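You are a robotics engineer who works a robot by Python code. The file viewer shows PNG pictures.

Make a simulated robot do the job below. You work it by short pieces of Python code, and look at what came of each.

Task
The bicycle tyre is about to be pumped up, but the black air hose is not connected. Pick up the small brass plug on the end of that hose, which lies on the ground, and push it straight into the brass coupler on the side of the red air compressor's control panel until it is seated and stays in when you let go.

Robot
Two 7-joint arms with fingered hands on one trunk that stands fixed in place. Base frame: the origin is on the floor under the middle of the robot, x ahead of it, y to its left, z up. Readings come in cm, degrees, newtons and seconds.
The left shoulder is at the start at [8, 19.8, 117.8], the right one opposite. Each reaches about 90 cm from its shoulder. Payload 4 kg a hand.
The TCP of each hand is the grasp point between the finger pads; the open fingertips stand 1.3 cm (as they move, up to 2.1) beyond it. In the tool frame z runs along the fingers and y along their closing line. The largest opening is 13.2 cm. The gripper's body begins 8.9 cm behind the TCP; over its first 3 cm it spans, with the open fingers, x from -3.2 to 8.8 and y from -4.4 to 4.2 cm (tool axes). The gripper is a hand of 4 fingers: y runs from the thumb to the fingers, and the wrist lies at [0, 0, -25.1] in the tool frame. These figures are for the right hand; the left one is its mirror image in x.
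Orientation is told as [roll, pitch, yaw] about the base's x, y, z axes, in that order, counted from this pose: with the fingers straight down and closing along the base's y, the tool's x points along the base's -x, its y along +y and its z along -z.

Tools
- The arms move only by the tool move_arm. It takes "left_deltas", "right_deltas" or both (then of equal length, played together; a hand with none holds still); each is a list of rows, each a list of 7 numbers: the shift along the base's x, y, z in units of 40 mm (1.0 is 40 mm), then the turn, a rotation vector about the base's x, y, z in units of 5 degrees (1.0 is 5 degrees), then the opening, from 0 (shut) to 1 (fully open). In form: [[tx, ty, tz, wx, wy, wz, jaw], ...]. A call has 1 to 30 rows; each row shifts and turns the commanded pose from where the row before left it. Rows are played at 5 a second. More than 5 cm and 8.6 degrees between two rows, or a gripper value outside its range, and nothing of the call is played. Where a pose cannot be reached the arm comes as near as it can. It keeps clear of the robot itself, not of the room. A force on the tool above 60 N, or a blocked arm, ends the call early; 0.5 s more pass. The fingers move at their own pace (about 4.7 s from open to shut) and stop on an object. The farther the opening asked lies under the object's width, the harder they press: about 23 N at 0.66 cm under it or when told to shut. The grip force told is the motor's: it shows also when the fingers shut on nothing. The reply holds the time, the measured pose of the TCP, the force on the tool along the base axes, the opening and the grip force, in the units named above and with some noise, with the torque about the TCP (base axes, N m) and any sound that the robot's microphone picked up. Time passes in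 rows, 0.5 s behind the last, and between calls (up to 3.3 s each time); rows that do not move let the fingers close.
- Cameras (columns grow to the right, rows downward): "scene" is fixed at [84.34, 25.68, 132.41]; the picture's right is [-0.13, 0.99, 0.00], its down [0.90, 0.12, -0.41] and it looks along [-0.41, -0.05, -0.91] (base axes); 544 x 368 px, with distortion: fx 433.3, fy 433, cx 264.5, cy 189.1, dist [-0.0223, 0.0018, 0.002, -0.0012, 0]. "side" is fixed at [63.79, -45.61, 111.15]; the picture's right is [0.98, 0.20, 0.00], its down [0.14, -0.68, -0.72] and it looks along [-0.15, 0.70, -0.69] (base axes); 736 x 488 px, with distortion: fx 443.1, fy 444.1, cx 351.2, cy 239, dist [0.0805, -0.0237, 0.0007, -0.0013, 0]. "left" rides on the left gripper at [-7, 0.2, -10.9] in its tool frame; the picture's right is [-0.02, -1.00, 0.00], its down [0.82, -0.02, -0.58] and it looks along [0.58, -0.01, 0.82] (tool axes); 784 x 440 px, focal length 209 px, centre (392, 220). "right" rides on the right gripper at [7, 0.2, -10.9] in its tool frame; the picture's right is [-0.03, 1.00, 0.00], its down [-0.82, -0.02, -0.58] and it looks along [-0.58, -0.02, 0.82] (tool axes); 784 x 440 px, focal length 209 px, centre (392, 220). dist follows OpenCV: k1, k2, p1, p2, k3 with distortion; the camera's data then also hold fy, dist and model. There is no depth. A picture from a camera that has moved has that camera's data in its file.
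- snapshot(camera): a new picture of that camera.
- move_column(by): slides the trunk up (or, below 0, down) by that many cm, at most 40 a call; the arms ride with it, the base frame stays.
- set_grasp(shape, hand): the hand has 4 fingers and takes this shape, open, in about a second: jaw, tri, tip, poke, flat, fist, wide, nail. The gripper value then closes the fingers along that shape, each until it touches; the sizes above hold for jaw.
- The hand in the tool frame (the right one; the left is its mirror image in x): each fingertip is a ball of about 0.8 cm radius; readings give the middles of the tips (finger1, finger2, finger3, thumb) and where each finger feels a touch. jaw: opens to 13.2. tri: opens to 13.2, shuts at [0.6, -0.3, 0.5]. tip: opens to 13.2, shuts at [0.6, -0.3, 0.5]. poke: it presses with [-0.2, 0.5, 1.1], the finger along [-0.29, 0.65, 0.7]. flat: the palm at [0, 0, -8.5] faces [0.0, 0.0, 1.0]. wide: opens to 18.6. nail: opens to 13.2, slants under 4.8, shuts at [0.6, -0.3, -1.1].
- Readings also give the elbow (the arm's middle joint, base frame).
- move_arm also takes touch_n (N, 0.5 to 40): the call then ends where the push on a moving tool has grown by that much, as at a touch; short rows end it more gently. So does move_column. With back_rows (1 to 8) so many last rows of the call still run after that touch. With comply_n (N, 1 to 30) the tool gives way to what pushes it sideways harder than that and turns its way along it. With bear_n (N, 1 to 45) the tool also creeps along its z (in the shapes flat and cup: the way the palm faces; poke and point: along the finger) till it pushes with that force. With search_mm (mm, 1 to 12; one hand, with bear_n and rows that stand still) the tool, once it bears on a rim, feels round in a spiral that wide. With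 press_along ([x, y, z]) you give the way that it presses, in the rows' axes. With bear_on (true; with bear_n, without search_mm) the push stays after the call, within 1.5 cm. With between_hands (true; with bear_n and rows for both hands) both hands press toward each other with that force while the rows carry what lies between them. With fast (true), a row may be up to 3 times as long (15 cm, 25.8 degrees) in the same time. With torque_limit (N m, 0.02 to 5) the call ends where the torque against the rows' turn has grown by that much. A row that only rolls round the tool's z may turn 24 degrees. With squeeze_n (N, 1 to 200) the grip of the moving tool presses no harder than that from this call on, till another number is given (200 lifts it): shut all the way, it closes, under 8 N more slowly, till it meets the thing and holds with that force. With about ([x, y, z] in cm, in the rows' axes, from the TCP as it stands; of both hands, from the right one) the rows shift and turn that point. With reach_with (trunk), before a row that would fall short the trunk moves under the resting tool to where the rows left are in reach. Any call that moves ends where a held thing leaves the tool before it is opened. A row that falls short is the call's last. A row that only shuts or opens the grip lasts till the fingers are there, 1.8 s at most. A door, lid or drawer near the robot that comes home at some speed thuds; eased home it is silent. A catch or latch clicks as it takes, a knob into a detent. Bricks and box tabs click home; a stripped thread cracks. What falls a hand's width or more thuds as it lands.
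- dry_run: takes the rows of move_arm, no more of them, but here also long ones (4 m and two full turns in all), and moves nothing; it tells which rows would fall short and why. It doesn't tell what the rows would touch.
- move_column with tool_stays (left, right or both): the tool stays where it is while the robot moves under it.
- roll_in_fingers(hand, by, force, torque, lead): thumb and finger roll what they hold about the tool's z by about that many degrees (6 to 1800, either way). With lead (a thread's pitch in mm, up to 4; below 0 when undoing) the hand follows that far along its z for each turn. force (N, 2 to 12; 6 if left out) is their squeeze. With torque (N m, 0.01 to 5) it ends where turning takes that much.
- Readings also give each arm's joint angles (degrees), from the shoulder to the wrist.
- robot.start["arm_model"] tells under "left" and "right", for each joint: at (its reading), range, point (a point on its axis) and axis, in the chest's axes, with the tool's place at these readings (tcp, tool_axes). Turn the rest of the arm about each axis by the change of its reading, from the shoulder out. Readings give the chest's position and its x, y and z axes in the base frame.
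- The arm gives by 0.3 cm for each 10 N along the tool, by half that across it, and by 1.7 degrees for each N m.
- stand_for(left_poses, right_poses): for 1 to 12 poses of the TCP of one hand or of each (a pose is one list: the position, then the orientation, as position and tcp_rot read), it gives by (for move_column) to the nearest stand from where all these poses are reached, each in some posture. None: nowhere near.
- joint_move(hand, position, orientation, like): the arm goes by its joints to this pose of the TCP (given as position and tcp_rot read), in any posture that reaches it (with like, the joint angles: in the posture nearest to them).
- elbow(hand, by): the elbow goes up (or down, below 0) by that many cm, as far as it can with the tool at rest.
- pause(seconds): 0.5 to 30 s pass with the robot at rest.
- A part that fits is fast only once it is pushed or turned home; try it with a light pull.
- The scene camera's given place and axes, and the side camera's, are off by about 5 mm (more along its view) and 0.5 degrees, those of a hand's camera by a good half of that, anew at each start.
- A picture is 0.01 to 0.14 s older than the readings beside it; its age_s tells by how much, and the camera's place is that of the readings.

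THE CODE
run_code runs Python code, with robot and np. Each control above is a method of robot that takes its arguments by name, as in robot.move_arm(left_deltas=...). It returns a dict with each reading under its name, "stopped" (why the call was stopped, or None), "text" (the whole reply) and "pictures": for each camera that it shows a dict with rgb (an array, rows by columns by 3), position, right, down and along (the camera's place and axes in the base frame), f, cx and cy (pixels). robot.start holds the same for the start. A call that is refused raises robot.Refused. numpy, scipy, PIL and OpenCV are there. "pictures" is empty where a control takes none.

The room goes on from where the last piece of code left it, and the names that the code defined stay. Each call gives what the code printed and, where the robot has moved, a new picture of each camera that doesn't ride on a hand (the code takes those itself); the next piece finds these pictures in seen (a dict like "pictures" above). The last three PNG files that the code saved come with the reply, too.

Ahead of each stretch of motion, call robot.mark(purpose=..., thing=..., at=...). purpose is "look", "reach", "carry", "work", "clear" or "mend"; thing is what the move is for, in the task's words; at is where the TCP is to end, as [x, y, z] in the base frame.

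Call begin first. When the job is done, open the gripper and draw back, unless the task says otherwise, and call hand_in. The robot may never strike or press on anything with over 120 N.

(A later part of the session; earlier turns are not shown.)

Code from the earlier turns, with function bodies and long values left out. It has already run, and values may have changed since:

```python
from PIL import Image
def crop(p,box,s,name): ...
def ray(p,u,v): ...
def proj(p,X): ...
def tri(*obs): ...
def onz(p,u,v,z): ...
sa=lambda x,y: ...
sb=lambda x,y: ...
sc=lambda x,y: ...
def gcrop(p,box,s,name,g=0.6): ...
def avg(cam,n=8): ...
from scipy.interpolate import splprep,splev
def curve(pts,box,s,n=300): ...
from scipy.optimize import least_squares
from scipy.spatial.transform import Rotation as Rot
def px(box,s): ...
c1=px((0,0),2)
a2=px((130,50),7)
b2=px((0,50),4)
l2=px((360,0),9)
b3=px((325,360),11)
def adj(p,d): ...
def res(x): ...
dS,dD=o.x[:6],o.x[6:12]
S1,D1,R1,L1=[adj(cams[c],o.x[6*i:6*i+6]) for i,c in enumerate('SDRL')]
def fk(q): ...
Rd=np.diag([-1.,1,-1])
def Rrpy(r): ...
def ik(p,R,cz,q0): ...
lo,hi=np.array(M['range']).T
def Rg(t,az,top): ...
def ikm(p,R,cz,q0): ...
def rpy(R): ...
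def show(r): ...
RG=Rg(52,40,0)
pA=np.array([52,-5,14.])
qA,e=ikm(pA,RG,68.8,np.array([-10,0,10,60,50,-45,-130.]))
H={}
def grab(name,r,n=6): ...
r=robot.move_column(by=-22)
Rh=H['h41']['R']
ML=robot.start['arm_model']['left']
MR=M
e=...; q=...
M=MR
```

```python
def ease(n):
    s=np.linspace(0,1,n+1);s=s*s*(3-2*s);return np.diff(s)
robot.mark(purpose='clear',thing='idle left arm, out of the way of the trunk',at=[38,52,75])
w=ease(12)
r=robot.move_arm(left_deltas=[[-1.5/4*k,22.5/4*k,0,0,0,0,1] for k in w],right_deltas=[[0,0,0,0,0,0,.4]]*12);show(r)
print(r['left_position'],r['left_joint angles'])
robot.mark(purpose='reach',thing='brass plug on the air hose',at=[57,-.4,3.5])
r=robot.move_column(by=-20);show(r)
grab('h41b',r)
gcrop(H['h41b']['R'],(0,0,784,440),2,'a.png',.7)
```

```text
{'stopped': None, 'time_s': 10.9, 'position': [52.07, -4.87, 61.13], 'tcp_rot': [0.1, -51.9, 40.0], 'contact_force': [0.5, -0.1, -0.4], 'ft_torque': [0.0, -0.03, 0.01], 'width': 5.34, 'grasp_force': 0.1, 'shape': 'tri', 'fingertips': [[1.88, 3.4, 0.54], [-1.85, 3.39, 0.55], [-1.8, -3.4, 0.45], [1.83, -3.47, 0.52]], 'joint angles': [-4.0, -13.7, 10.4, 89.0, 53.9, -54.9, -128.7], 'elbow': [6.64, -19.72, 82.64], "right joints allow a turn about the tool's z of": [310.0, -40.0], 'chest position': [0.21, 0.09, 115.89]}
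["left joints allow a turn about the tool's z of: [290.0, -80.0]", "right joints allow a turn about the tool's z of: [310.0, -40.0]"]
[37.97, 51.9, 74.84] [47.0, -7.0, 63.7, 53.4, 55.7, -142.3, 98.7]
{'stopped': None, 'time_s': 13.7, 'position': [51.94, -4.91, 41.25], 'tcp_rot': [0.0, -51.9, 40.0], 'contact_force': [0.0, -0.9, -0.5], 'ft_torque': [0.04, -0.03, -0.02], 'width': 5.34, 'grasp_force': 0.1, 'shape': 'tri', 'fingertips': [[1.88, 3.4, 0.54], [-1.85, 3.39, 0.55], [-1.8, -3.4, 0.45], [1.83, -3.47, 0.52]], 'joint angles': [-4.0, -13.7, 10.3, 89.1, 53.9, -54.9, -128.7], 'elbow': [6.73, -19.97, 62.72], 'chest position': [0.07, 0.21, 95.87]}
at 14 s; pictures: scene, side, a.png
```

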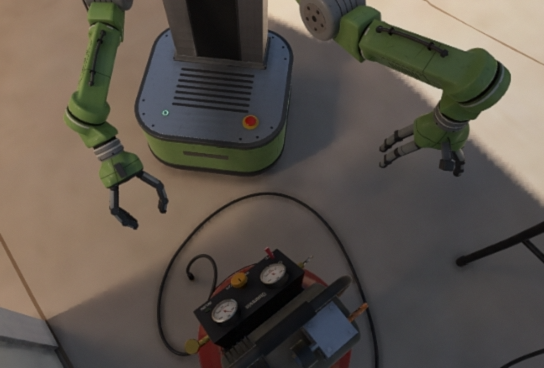

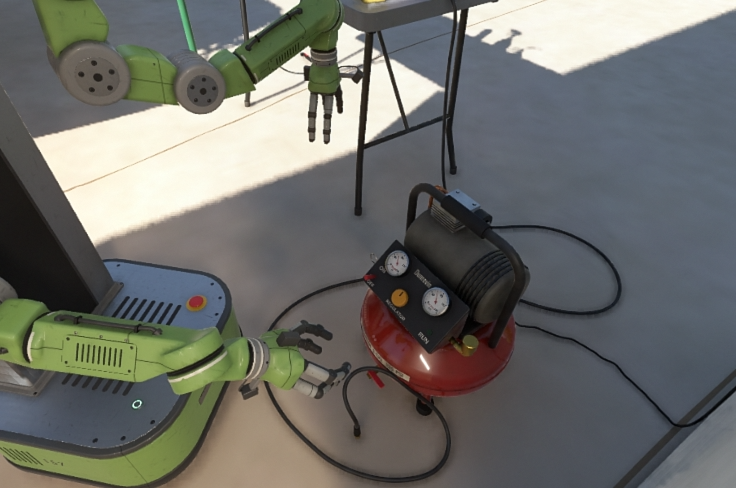

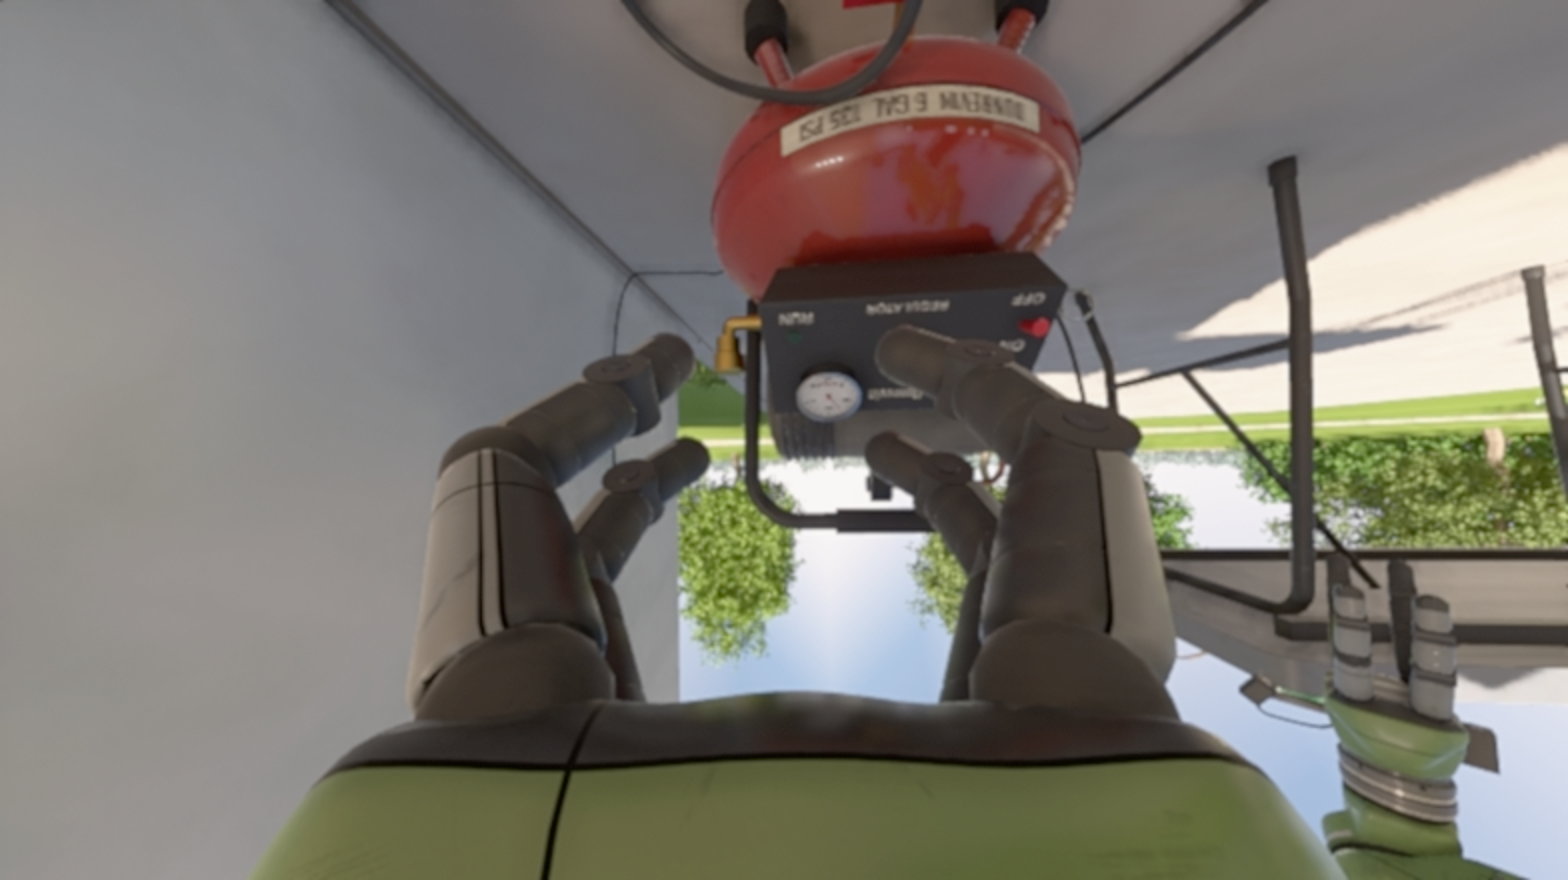

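```python
r=robot.move_column(by=-27);show(r)
grab('h14',r)
def ucrop(p,box,s,name,g=.65,grid=0):
    a=(255*(p['rgb']/255.)**g).astype(np.uint8)
    im=Image.fromarray(a).crop(box); im=im.resize((im.width*s,im.height*s),Image.BICUBIC); im.save(name)
gcrop(H['h14']['R'],(0,0,784,440),2,'a.png',.7)
c=proj(H['h14']['R'],np.array([57,-.4,3]))[0].astype(int);print(c)
gcrop(H['h14']['R'],(c[0]-50,c[1]-50,c[0]+50,c[1]+50),10,'b.png',.6)
```

```text
{'stopped': None, 'time_s': 17.4, 'position': [52.03, -5.06, 14.31], 'tcp_rot': [0.0, -51.9, 40.0], 'contact_force': [0.4, 0.2, 0.4], 'ft_torque': [0.04, 0.0, -0.01], 'width': 5.34, 'grasp_force': 0.1, 'shape': 'tri', 'fingertips': [[1.88, 3.4, 0.54], [-1.85, 3.39, 0.55], [-1.8, -3.4, 0.45], [1.83, -3.47, 0.52]], 'joint angles': [-4.0, -13.5, 10.0, 89.4, 53.9, -55.1, -128.6], 'elbow': [6.59, -19.86, 35.65], 'chest position': [0.14, 0.11, 68.92]}
[393 100]
at 17 s; pictures: scene, side, a.png, b.png
```

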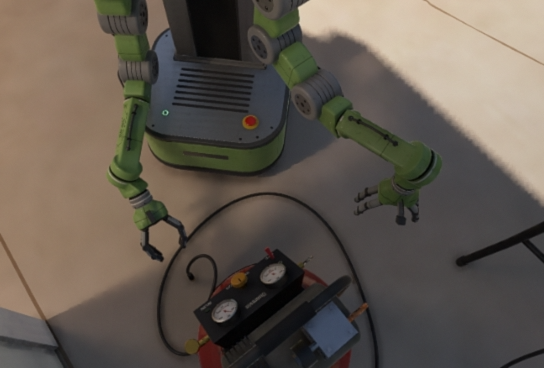

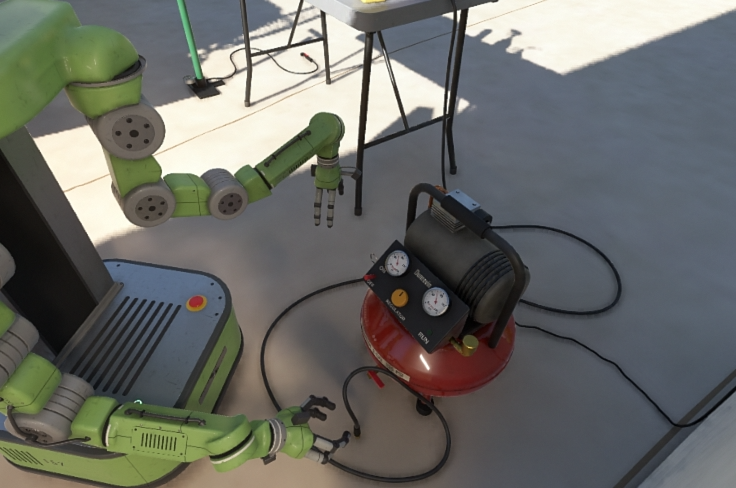

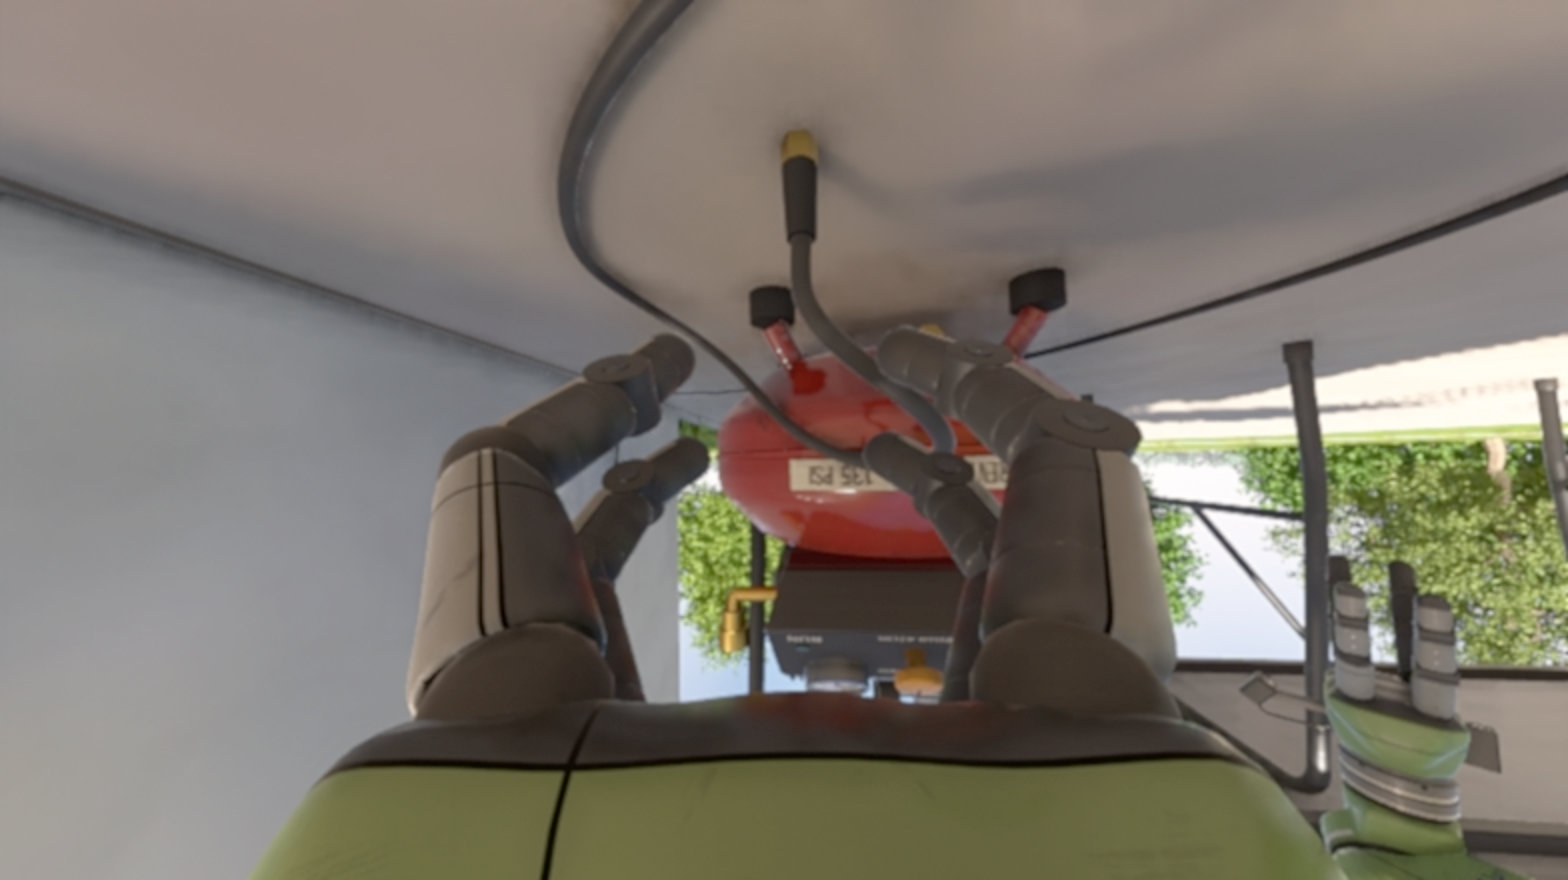

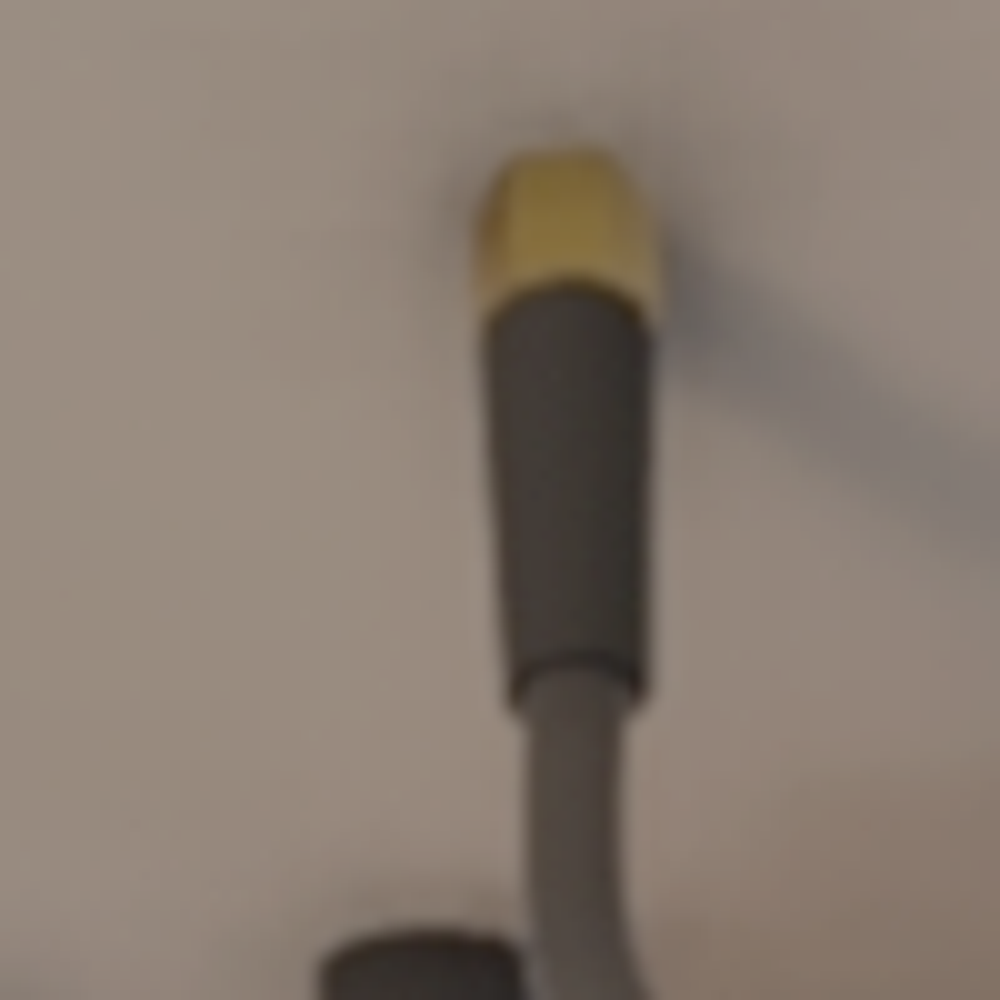

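```python
from PIL import ImageDraw
def pose(r): return np.array(r['right_position'],float),Rrpy(r['right_tcp_rot'])
def over(p,box,s,name,pts=(),circ=(),lines=(),g=.6):
    a=(255*(p['rgb']/255.)**g).astype(np.uint8)
    im=Image.fromarray(a).crop(box); im=im.resize((im.width*s,im.height*s),Image.BICUBIC);d=ImageDraw.Draw(im)
    T=lambda uv:((uv[0]+.5-box[0])*s,(uv[1]+.5-box[1])*s)
    for X in pts:
        x,y=T(proj(p,np.array(X,float))[0]);d.line([x-6,y,x+6,y],fill='cyan');d.line([x,y-6,x,y+6],fill='cyan')
    for X,rad,n in circ:
        X=np.array(X,float)
        if n is None:n=X-p['position']
        n=np.array(n,float);n/=np.linalg.norm(n);e1=np.cross(n,[.3,.5,.1]);e1/=np.linalg.norm(e1);e2=np.cross(n,e1)
        t=np.linspace(0,2*np.pi,50);d.line([T(u) for u in proj(p,X+rad*(np.cos(t)[:,None]*e1+np.sin(t)[:,None]*e2))],fill='lime')
    for L in lines: d.line([T(u) for u in proj(p,np.array(L,float))],fill='magenta')
    im.save(name)
h=H['h14'];p_,R_=pose(h['r']);Rc=h['R']
print(R_.T@(Rc['position']-p_),[ (R_.T@Rc[k]).round(4) for k in('right','down','along')])
tips=p_+np.array(h['r']['right_fingertips'])@R_.T
over(Rc,(290,50,520,270),6,'a.png',pts=[[57,-.4,0],[57,-.4,5]],circ=[(t,.8,None) for t in tips])
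over(adj(h['D'],dD),(280,380,380,470),12,'b.png',circ=[(t,.8,None) for t in tips])
over(adj(h['S'],dS),(125,205,215,295),12,'c.png',circ=[(t,.8,None) for t in tips])
e5=px((343,50),10)
print('top',tri((Rc,*e5(578,690)),(D1,*b3(352,732)),(L1,*l2(1215,265))))
for z in(0,1.1):print(onz(Rc,*e5(566,215),z),onz(Rc,*e5(569,330),z))
```

```text
[  7.02510134   0.25901823 -10.93663845] [array([-0.0249,  0.9998, -0.0017]), array([-0.8149, -0.0212, -0.5793]), array([-0.5791, -0.0131,  0.8151])]
top (array([56.76, -0.19,  4.89]), [0.31, 0.09, 0.24])
[56.63096336  0.10204142  0.        ] [57.81853082  1.1814941   0.        ]
[55.59110118 -0.83873421  1.1       ] [56.69455246  0.16426013  1.1       ]
at 17 s; pictures: a.png, b.png, c.png
```

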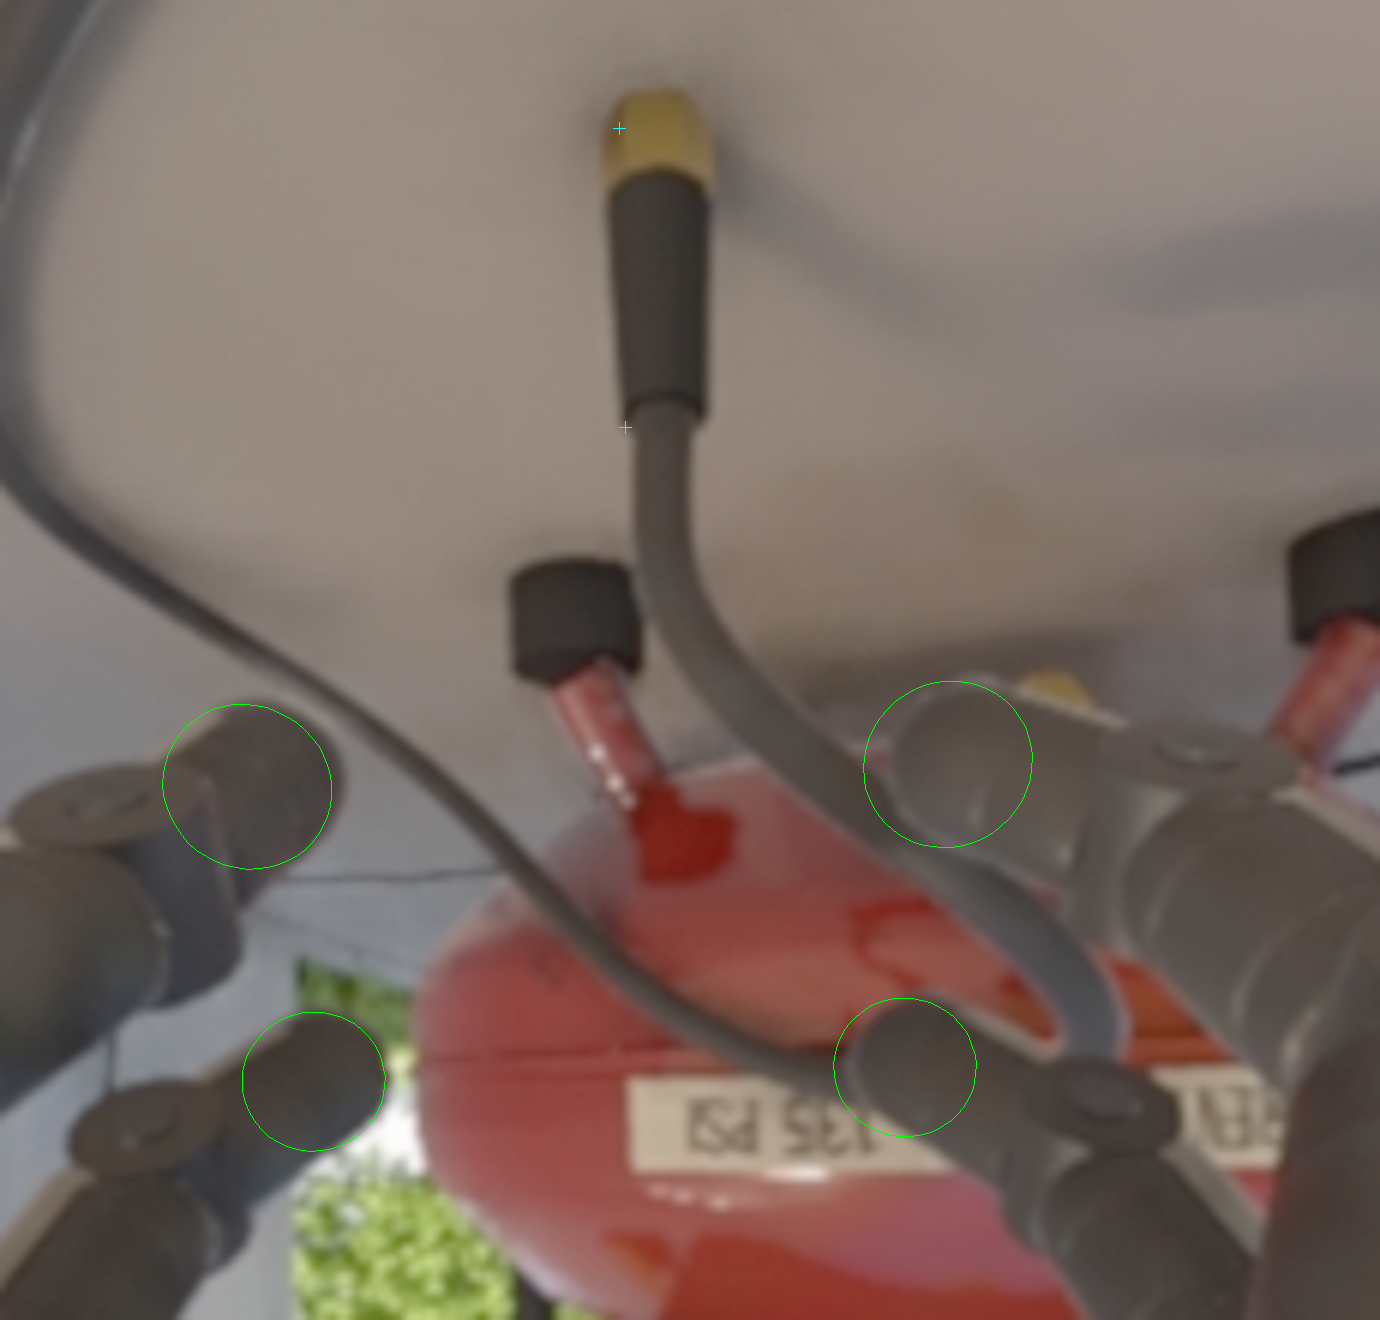

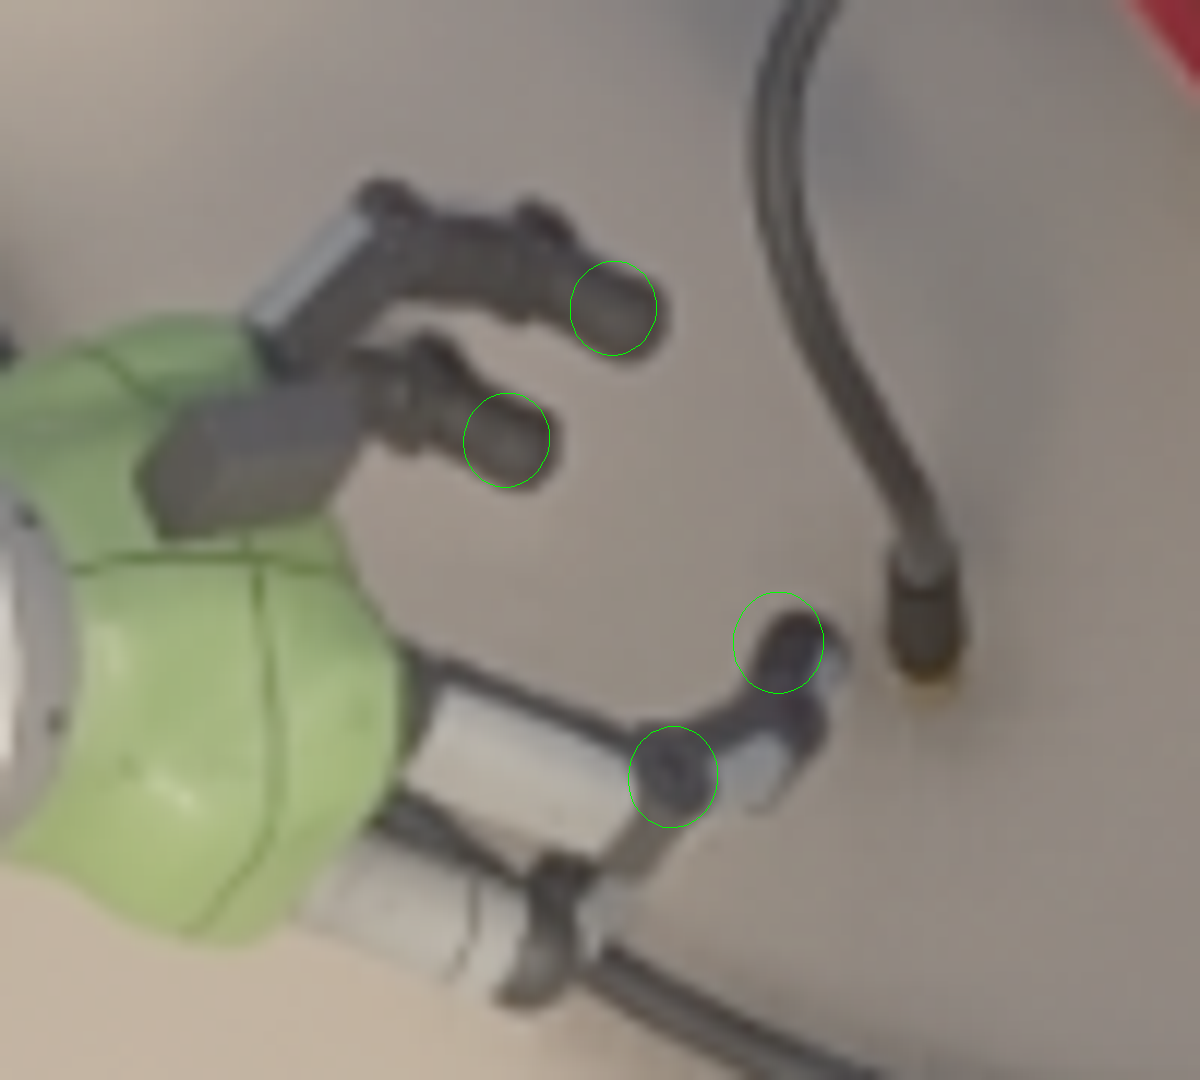

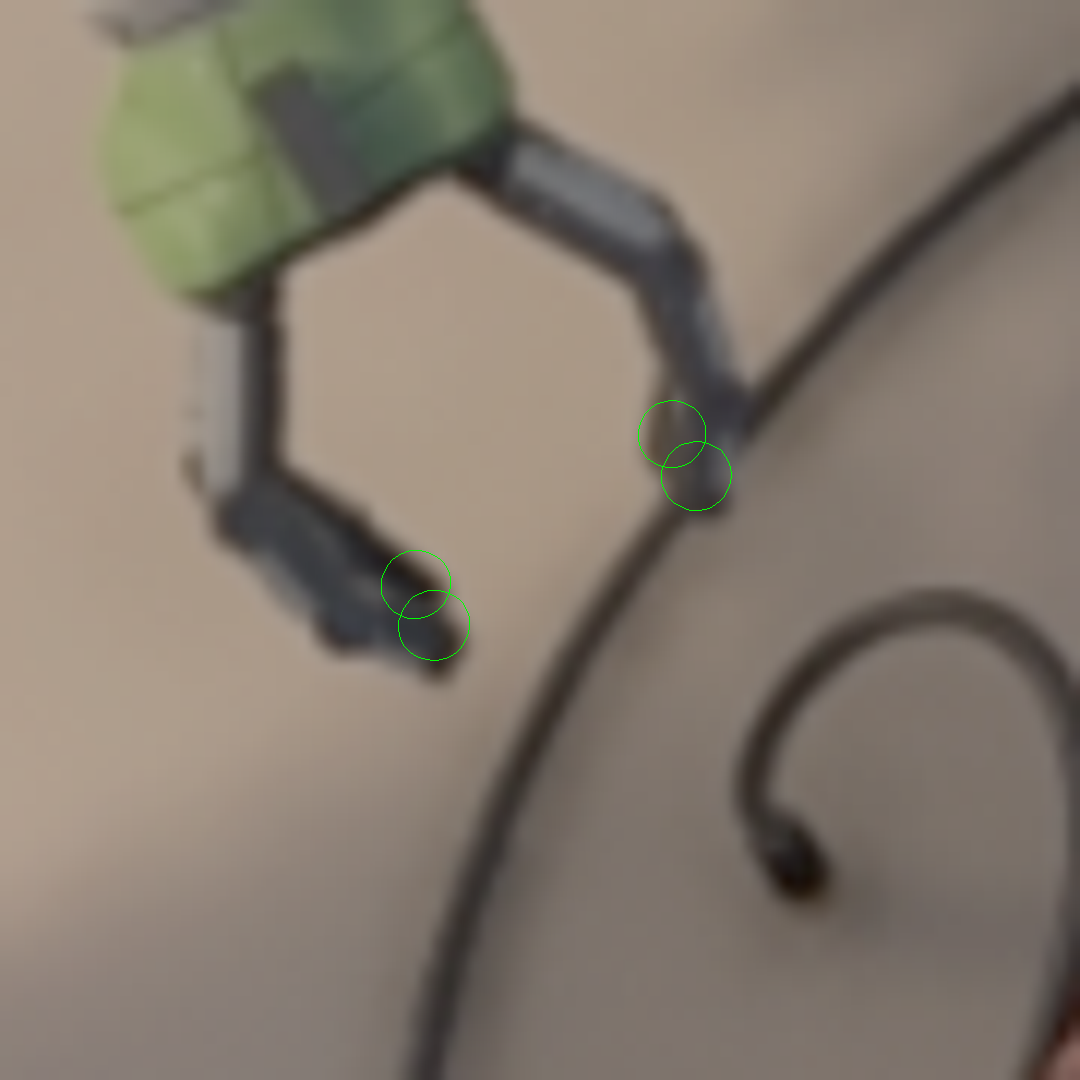

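```python
def bez(P_,n):
    s=np.r_[0,np.cumsum(ease(n))];P_=np.array(P_,float)
    from math import comb
    k=len(P_)-1
    return sum(comb(k,i)*((1-s)**(k-i)*s**i)[:,None]*P_[i] for i in range(k+1))
def rows_of(path,jaw,rot=(0,0,0)):
    d=np.diff(path,axis=0);w=ease(len(d))
    return [[*(a/4),*(np.array(rot)*k/5),jaw] for a,k in zip(d,w)]
plug=np.array([56.7,-.1,2.6]);pin=np.array([1.85,0,.52])
G=plug-RG@pin;print(G)
p_,R_=pose(r)
path=bez([p_,G-8.5*RG[:,2],G-4.5*RG[:,2]],9)
rows=rows_of(path,.26)
print(robot.dry_run(right_deltas=rows+[[*(4.5*RG[:,2]/4),0,0,0,.26]])['text'])
```

```text
[57.25860584  0.36872596  4.37796386]
every row is in reach
right fingertips at the last pose, as now bent (base frame): [[54.5, 2.6, 2.4], [56.2, 4.0, 5.3], [60.6, -1.2, 5.3], [58.9, -2.7, 2.4]]
at 17 s; pictures: scene, side
```

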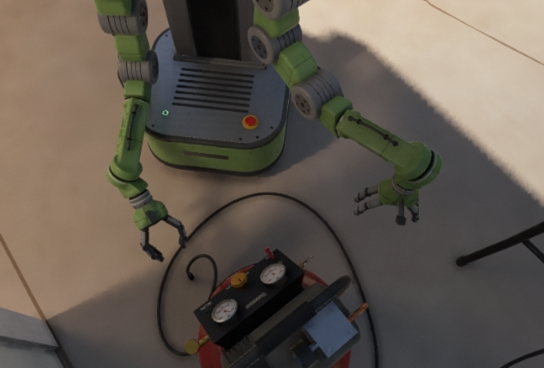

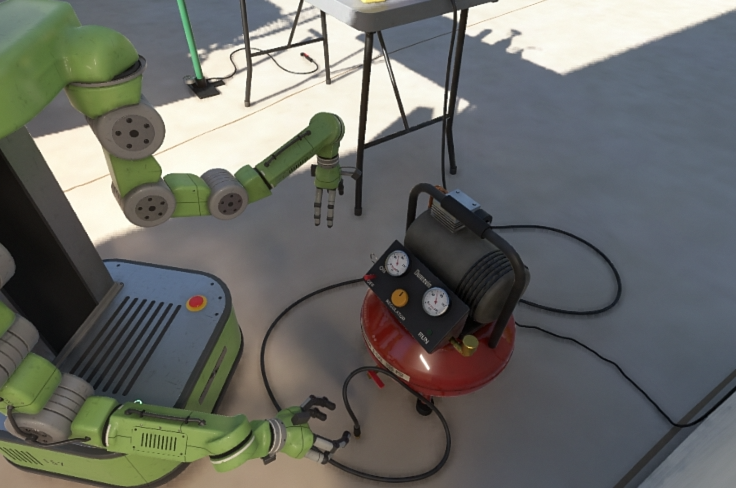

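```python
robot.mark(purpose='reach',thing='brass plug on the air hose',at=G.round(1).tolist())
r=robot.move_arm(right_deltas=rows);show(r)
h=grab('pre',r)
def view(h,rbox=(290,90,500,270),n=90,pts=()):
    p_,R_=pose(h['r']);tips=p_+np.array(h['r']['right_fingertips'])@R_.T;cs=[(t,.8,None) for t in tips]
    over(h['R'],rbox,6,'a.png',pts=pts,circ=cs)
    for k,d,nm in(('D',dD,'b.png'),('S',dS,'c.png')):
        c_=adj(h[k],d);c=proj(c_,p_)[0].astype(int);box=(c[0]-n//2,c[1]-n//2,c[0]+n//2,c[1]+n//2);print(k,box)
        over(c_,box,1080//n,nm,circ=cs,pts=pts)
view(h,pts=[[56.7,-.1,0],[56.7,-.1,4.9]],n=60)
```

```text
{'stopped': 'stopped in row 7 (right hand): the arm was blocked; the commanded pose is now the measured one', 'time_s': 19.7, 'position': [52.94, -3.13, 9.02], 'tcp_rot': [0.0, -51.9, 40.1], 'contact_force': [0.8, 0.0, 0.8], 'ft_torque': [0.01, 0.05, 0.02], 'width': 3.39, 'grasp_force': 0.1, 'shape': 'tri', 'fingertips': [[1.88, 2.46, 0.5], [-1.79, 2.43, 0.5], [-1.77, -2.55, 0.52], [1.76, -2.47, 0.48]], 'joint angles': [-7.4, -5.9, 4.5, 77.6, 55.5, -43.8, -137.7], 'elbow': [9.65, -19.51, 35.22], "right joints allow a turn about the tool's z of": [350.0, -30.0], 'chest position': [0.12, 0.13, 68.93]}
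["right joints allow a turn about the tool's z of: [350.0, -30.0]", 'the right forearm leant on something, up to 34 N', 'stops so far: 1', 'stopped in row 7 (right hand): the arm was blocked; the commanded pose is now the measured one']
D (np.int64(307), np.int64(397), np.int64(367), np.int64(457))
S (np.int64(149), np.int64(226), np.int64(209), np.int64(286))
at 20 s; pictures: scene, side, a.png, b.png, c.png
```

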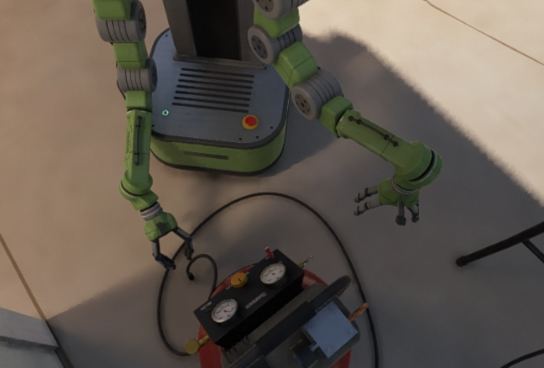

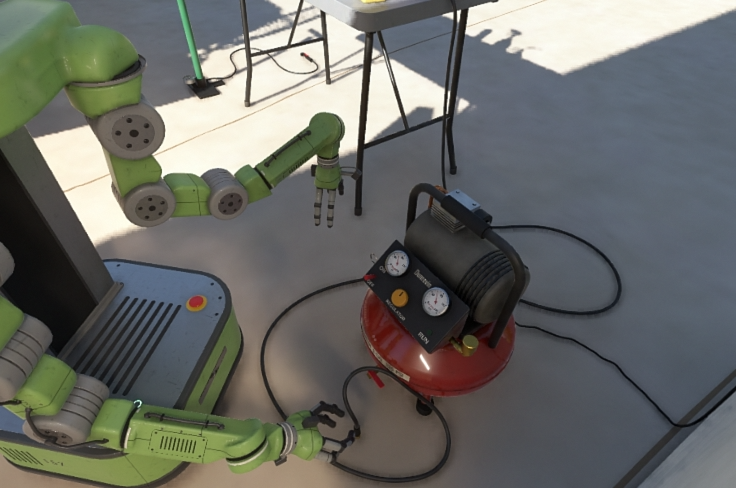

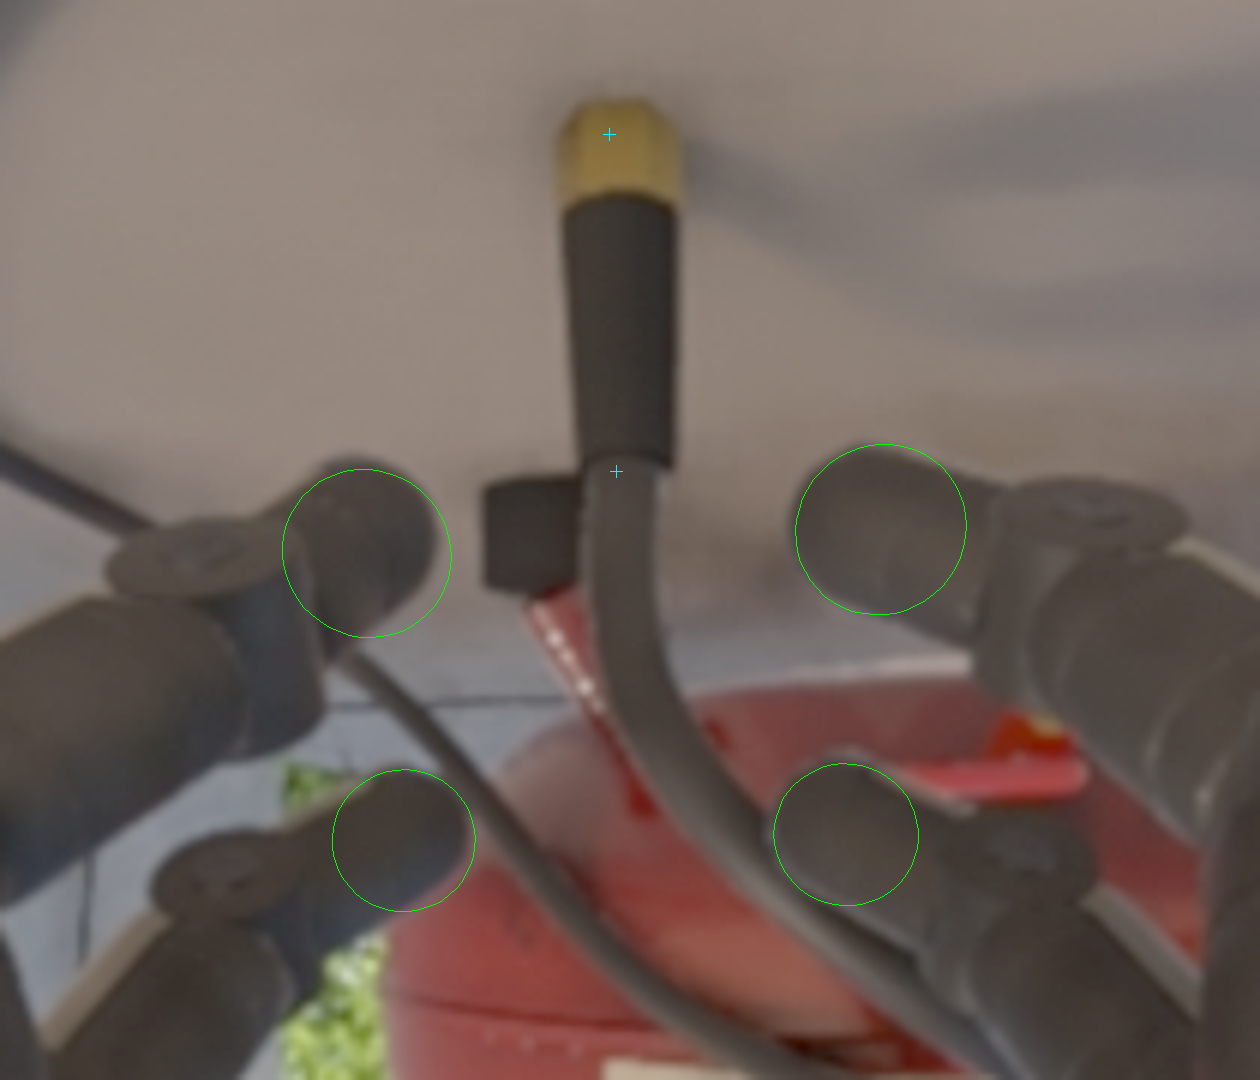

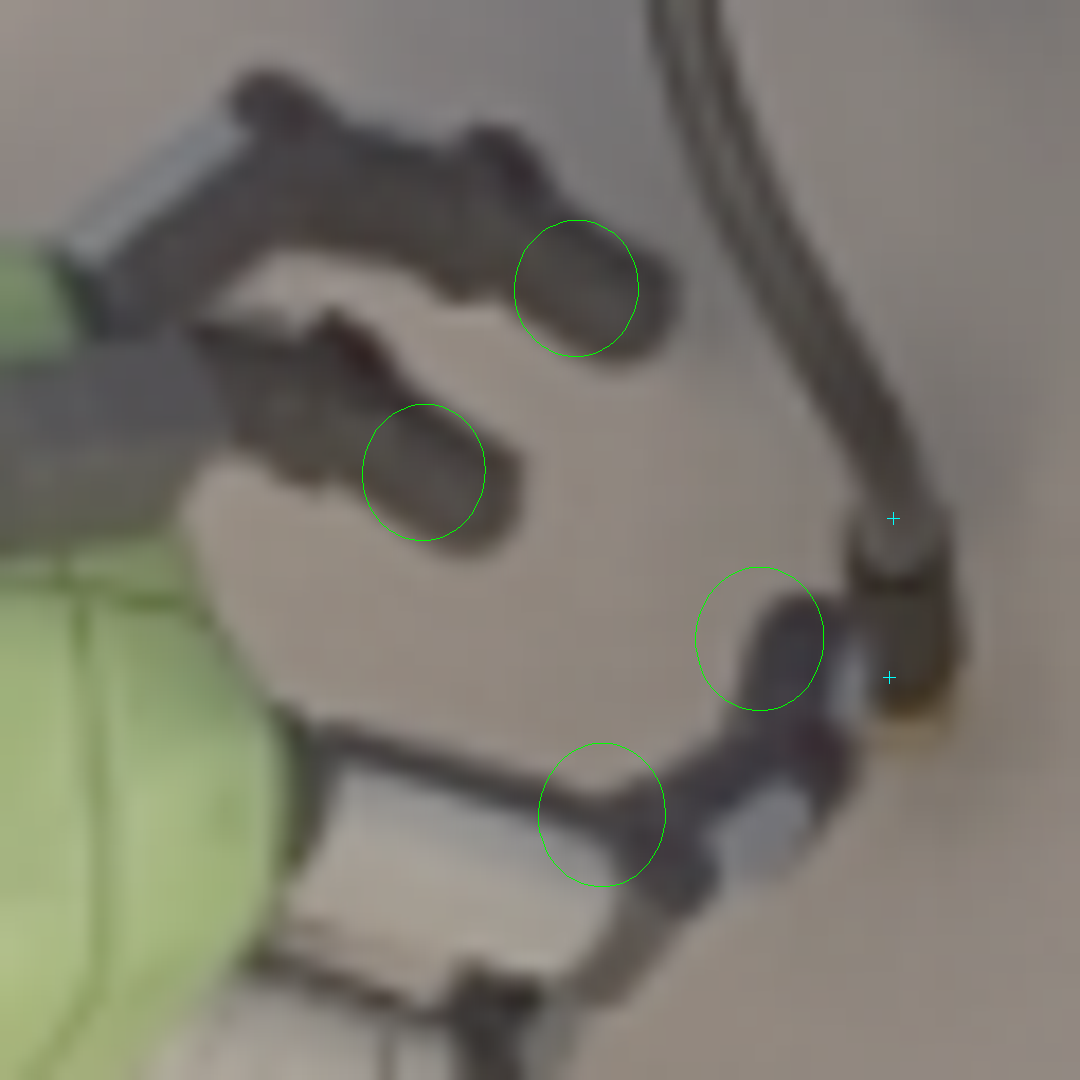

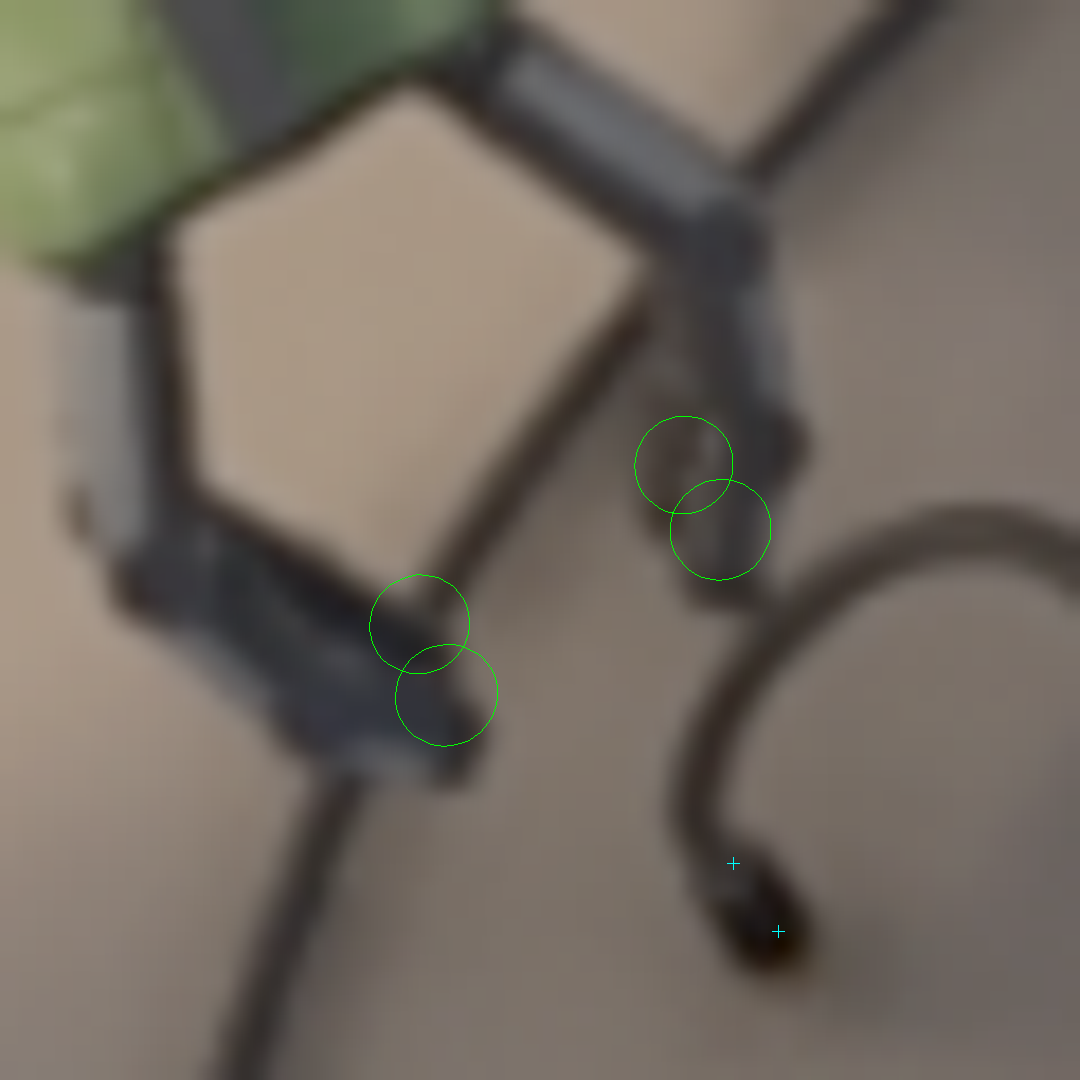

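```python
edge=np.array([onz(S1,*a2(x,y),24.3) for x,y in[(110,160),(60,300),(33,390),(36,460),(70,530),(130,588),(220,628),(400,650),(600,675)]]);print(edge.round(1))
t_,_=splprep(edge.T,s=0);EDGE=np.array(splev(np.linspace(0,1,200),t_)).T
def clear(q,cz):
    pts=fk(q)[2]+[.1,.1,cz];a,b=pts[3],pts[5];L=a+np.linspace(0,1,60)[:,None]*(b-a)
    return np.linalg.norm(L[:,None]-EDGE[None],axis=2).min()
qn=np.array(r['right_joint angles']);print('now',clear(qn,68.9))
def ike(p,R,cz,q0,ez):
    def f(q):
        a,b,pts=fk(q);return np.r_[a+[.1,.1,cz]-p,Rot.from_matrix(b@R.T).as_rotvec()*30,(pts[3][2]+cz-ez)*.3]
    s=least_squares(f,np.clip(q0,lo+.1,hi-.1),bounds=(lo,hi),max_nfev=100);return s.x,np.linalg.norm(s.fun[:6])
for t,az in((52,40),(46,40),(46,32),(43,35)):
    R=Rg(t,az,0);g=plug-R@pin
    for ez in(35.5,37,39,41):
        q,e=ike(g,R,68.9,qn,ez);print(t,az,ez,q.round(),round(e,2),(fk(q)[2][3]+[0,0,68.9]).round(1),round(clear(q,68.9),1))
    for z in(35.6,40):
        R=Rg(t,45,0);q,e=ikm(np.array([78.2,9.3,z])-R@pin,R,68.9,qn);print('   coupler',q.round(),round(e,2))
for ez in(37,39,41):
    q,e=ike(np.array(r['right_position']),RG,68.9,qn,ez);print(ez,q.round(),round(e,2),round(clear(q,68.9),1))
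gcrop(h['D'],(0,330,380,488),4,'a.png')
```

```text
[[  0.2 -22.4  24.3]
 [  8.  -22.7  24.3]
 [ 12.7 -22.7  24.3]
 [ 16.2 -21.7  24.3]
 [ 19.5 -19.4  24.3]
 [ 22.  -16.2  24.3]
 [ 23.4 -12.   24.3]
 [ 23.5  -4.4  24.3]
 [ 23.6   3.9  24.3]]
now 6.090981280081592
52 40 35.5 [ -12.   15.  -12.   62.   63.  -31. -152.] 0.02 [ 16.5 -17.9  36.1] 6.8
52 40 37 [ -12.    5.   11.   47.   66.  -30. -156.] 0.0 [ 17.1 -17.8  37. ] 7.4
52 40 39 [ -12.   -1.   29.   30.   74.  -27. -166.] 0.0 [ 18.5 -17.5  39. ] 8.8
52 40 41 [ -12.   -2.   36.   22.   79.  -26. -172.] 0.13 [ 19.4 -17.3  40.2] 9.6
   coupler [ -15.   47.    9.   44.   46.  -65. -109.] 0.0
   coupler [ -15.   48.   12.   47.   46.  -72. -103.] 0.0
46 40 35.5 [ -14.   16.  -12.   64.   47.  -36. -133.] 0.03 [ 17.1 -17.6  36.3] 7.8
46 40 37 [ -14.    7.    8.   52.   49.  -35. -136.] 0.0 [ 17.5 -17.5  37. ] 8.3
46 40 39 [ -14.    0.   28.   35.   53.  -31. -143.] 0.0 [ 18.7 -17.2  39. ] 9.7
46 40 41 [ -14.   -2.   39.   20.   59.  -28. -152.] 0.0 [ 20.2 -16.8  41. ] 11.1
   coupler [ -16.   54.    6.   39.   43.  -69. -105.] 0.0
   coupler [-16.  54.   9.  42.  44. -76. -99.] 0.0
46 32 35.5 [ -17.   14.  -12.   67.   33.  -30. -115.] 0.02 [ 16.  -17.3  36. ] 7.0
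46 32 37 [ -17.    3.   13.   51.   34.  -28. -118.] 0.0 [ 16.5 -17.1  37. ] 7.6
46 32 39 [ -17.   -3.   30.   35.   38.  -24. -125.] 0.0 [ 17.7 -16.8  39. ] 8.9
46 32 41 [ -17.   -4.   42.   21.   45.  -19. -135.] 0.0 [ 19.2 -16.3  41. ] 10.1
   coupler [ -16.   54.    6.   39.   43.  -69. -105.] 0.0
   coupler [-16.  54.   9.  42.  44. -76. -99.] 0.0
43 35 35.5 [ -16.   16.  -12.   66.   34.  -36. -116.] 0.03 [ 16.9 -17.2  36.3] 7.9
43 35 37 [ -16.    6.    9.   53.   35.  -35. -118.] 0.0 [ 17.3 -17.   37. ] 8.4
43 35 39 [ -16.   -0.   28.   36.   38.  -30. -124.] 0.0 [ 18.4 -16.7  39. ] 9.7
43 35 41 [ -16.   -2.   40.   23.   42.  -26. -131.] 0.0 [ 19.7 -16.3  41. ] 11.1
   coupler [ -17.   58.    4.   35.   41.  -70. -104.] 0.0
   coupler [-17.  58.   7.  39.  43. -78. -98.] 0.0
37 [  -7.  -16.   27.   62.   58.  -41. -143.] 0.0 6.8
39 [  -7.  -22.   43.   48.   62.  -38. -149.] 0.0 7.7
41 [  -7.  -26.   56.   35.   67.  -35. -157.] 0.0 8.7
at 20 s; pictures: a.png
```

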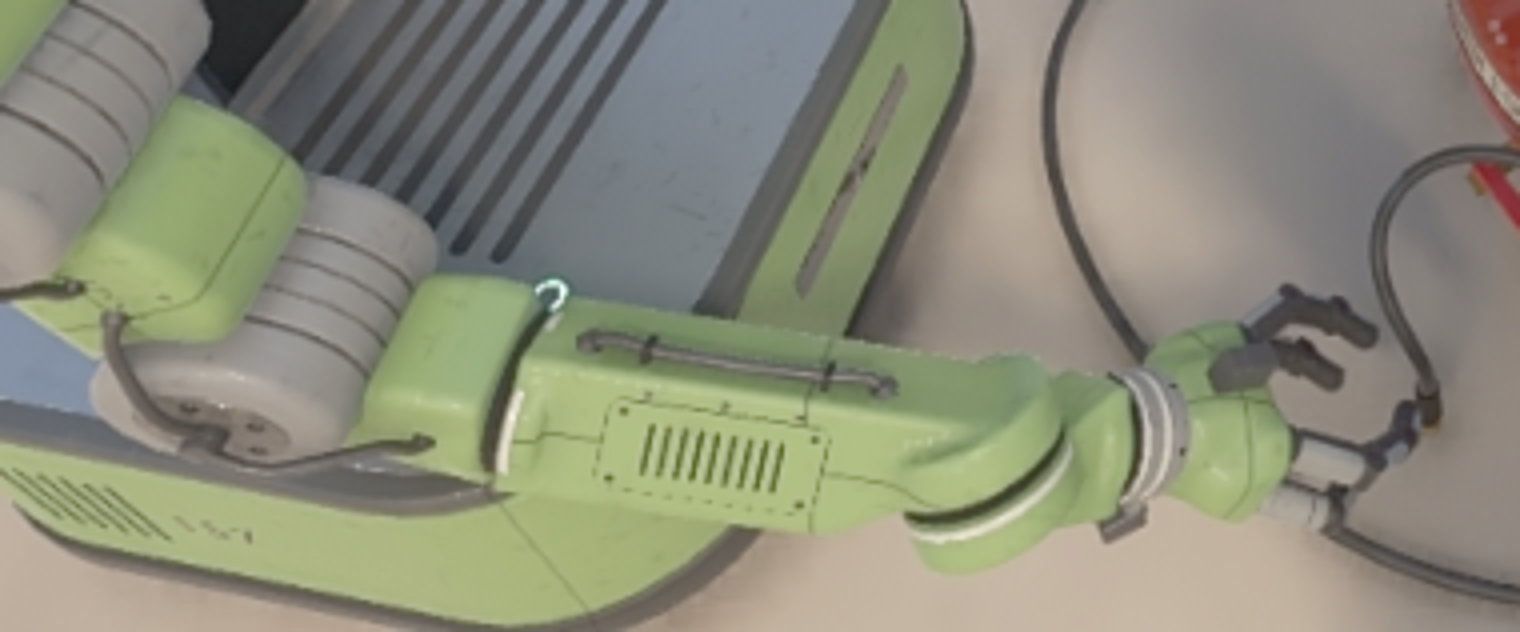

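```python
robot.mark(purpose='mend',thing='right forearm, clear of the base',at=r['right_position'])
r=robot.elbow(hand='right',by=3.5);show(r)
print(clear(np.array(r['right_joint angles']),r['chest position'][2]))
h=grab('pre2',r)
for k,hh in H.items():
    p_,R_=pose(hh['r']);print(k,(R_.T@(hh['R']['position']-p_)).round(2),hh['R']['position'].round(2))
print([robot.snapshot(camera='right')['pictures']['right']['position'] for i in range(3)])
view(h,pts=[[56.62,0,0],[56.62,0,4.9]],n=60)
```

```text
{'stopped': None, 'time_s': 20.8, 'position': [52.95, -3.13, 9.04], 'tcp_rot': [0.0, -51.9, 40.1], 'contact_force': [-0.3, -1.1, -0.3], 'ft_torque': [-0.02, 0.02, 0.01], 'width': 3.41, 'grasp_force': 0.2, 'shape': 'tri', 'fingertips': [[1.88, 2.46, 0.5], [-1.79, 2.43, 0.5], [-1.77, -2.55, 0.52], [1.76, -2.47, 0.48]], 'joint angles': [-7.4, -6.0, 4.5, 77.7, 55.4, -43.8, -137.6], 'elbow': [9.65, -19.51, 35.22], 'chest position': [0.13, 0.13, 68.92]}
['the right forearm leant on something, up to 13 N', 'stops so far: 1']
6.088393074718792
h63 [  6.98   0.09 -10.88] [ 42.14 -13.2   64.28]
h41 [  7.     0.14 -10.93] [ 42.07 -13.12  62.4 ]
h41b [  7.02   0.02 -10.86] [ 42.06 -13.17  42.43]
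h14 [  7.03   0.26 -10.94] [ 41.95 -13.18  15.53]
pre [  6.9    0.05 -10.71] [ 43.21 -11.26  10.2 ]
pre2 [  6.9    0.05 -10.71] [ 43.22 -11.26  10.22]
[array([ 43.22, -11.26,  10.22]), array([ 43.22, -11.26,  10.22]), array([ 43.22, -11.26,  10.22])]
D (np.int64(307), np.int64(397), np.int64(367), np.int64(457))
S (np.int64(149), np.int64(226), np.int64(209), np.int64(286))
at 21 s; pictures: scene, side, a.png, b.png, c.png
```

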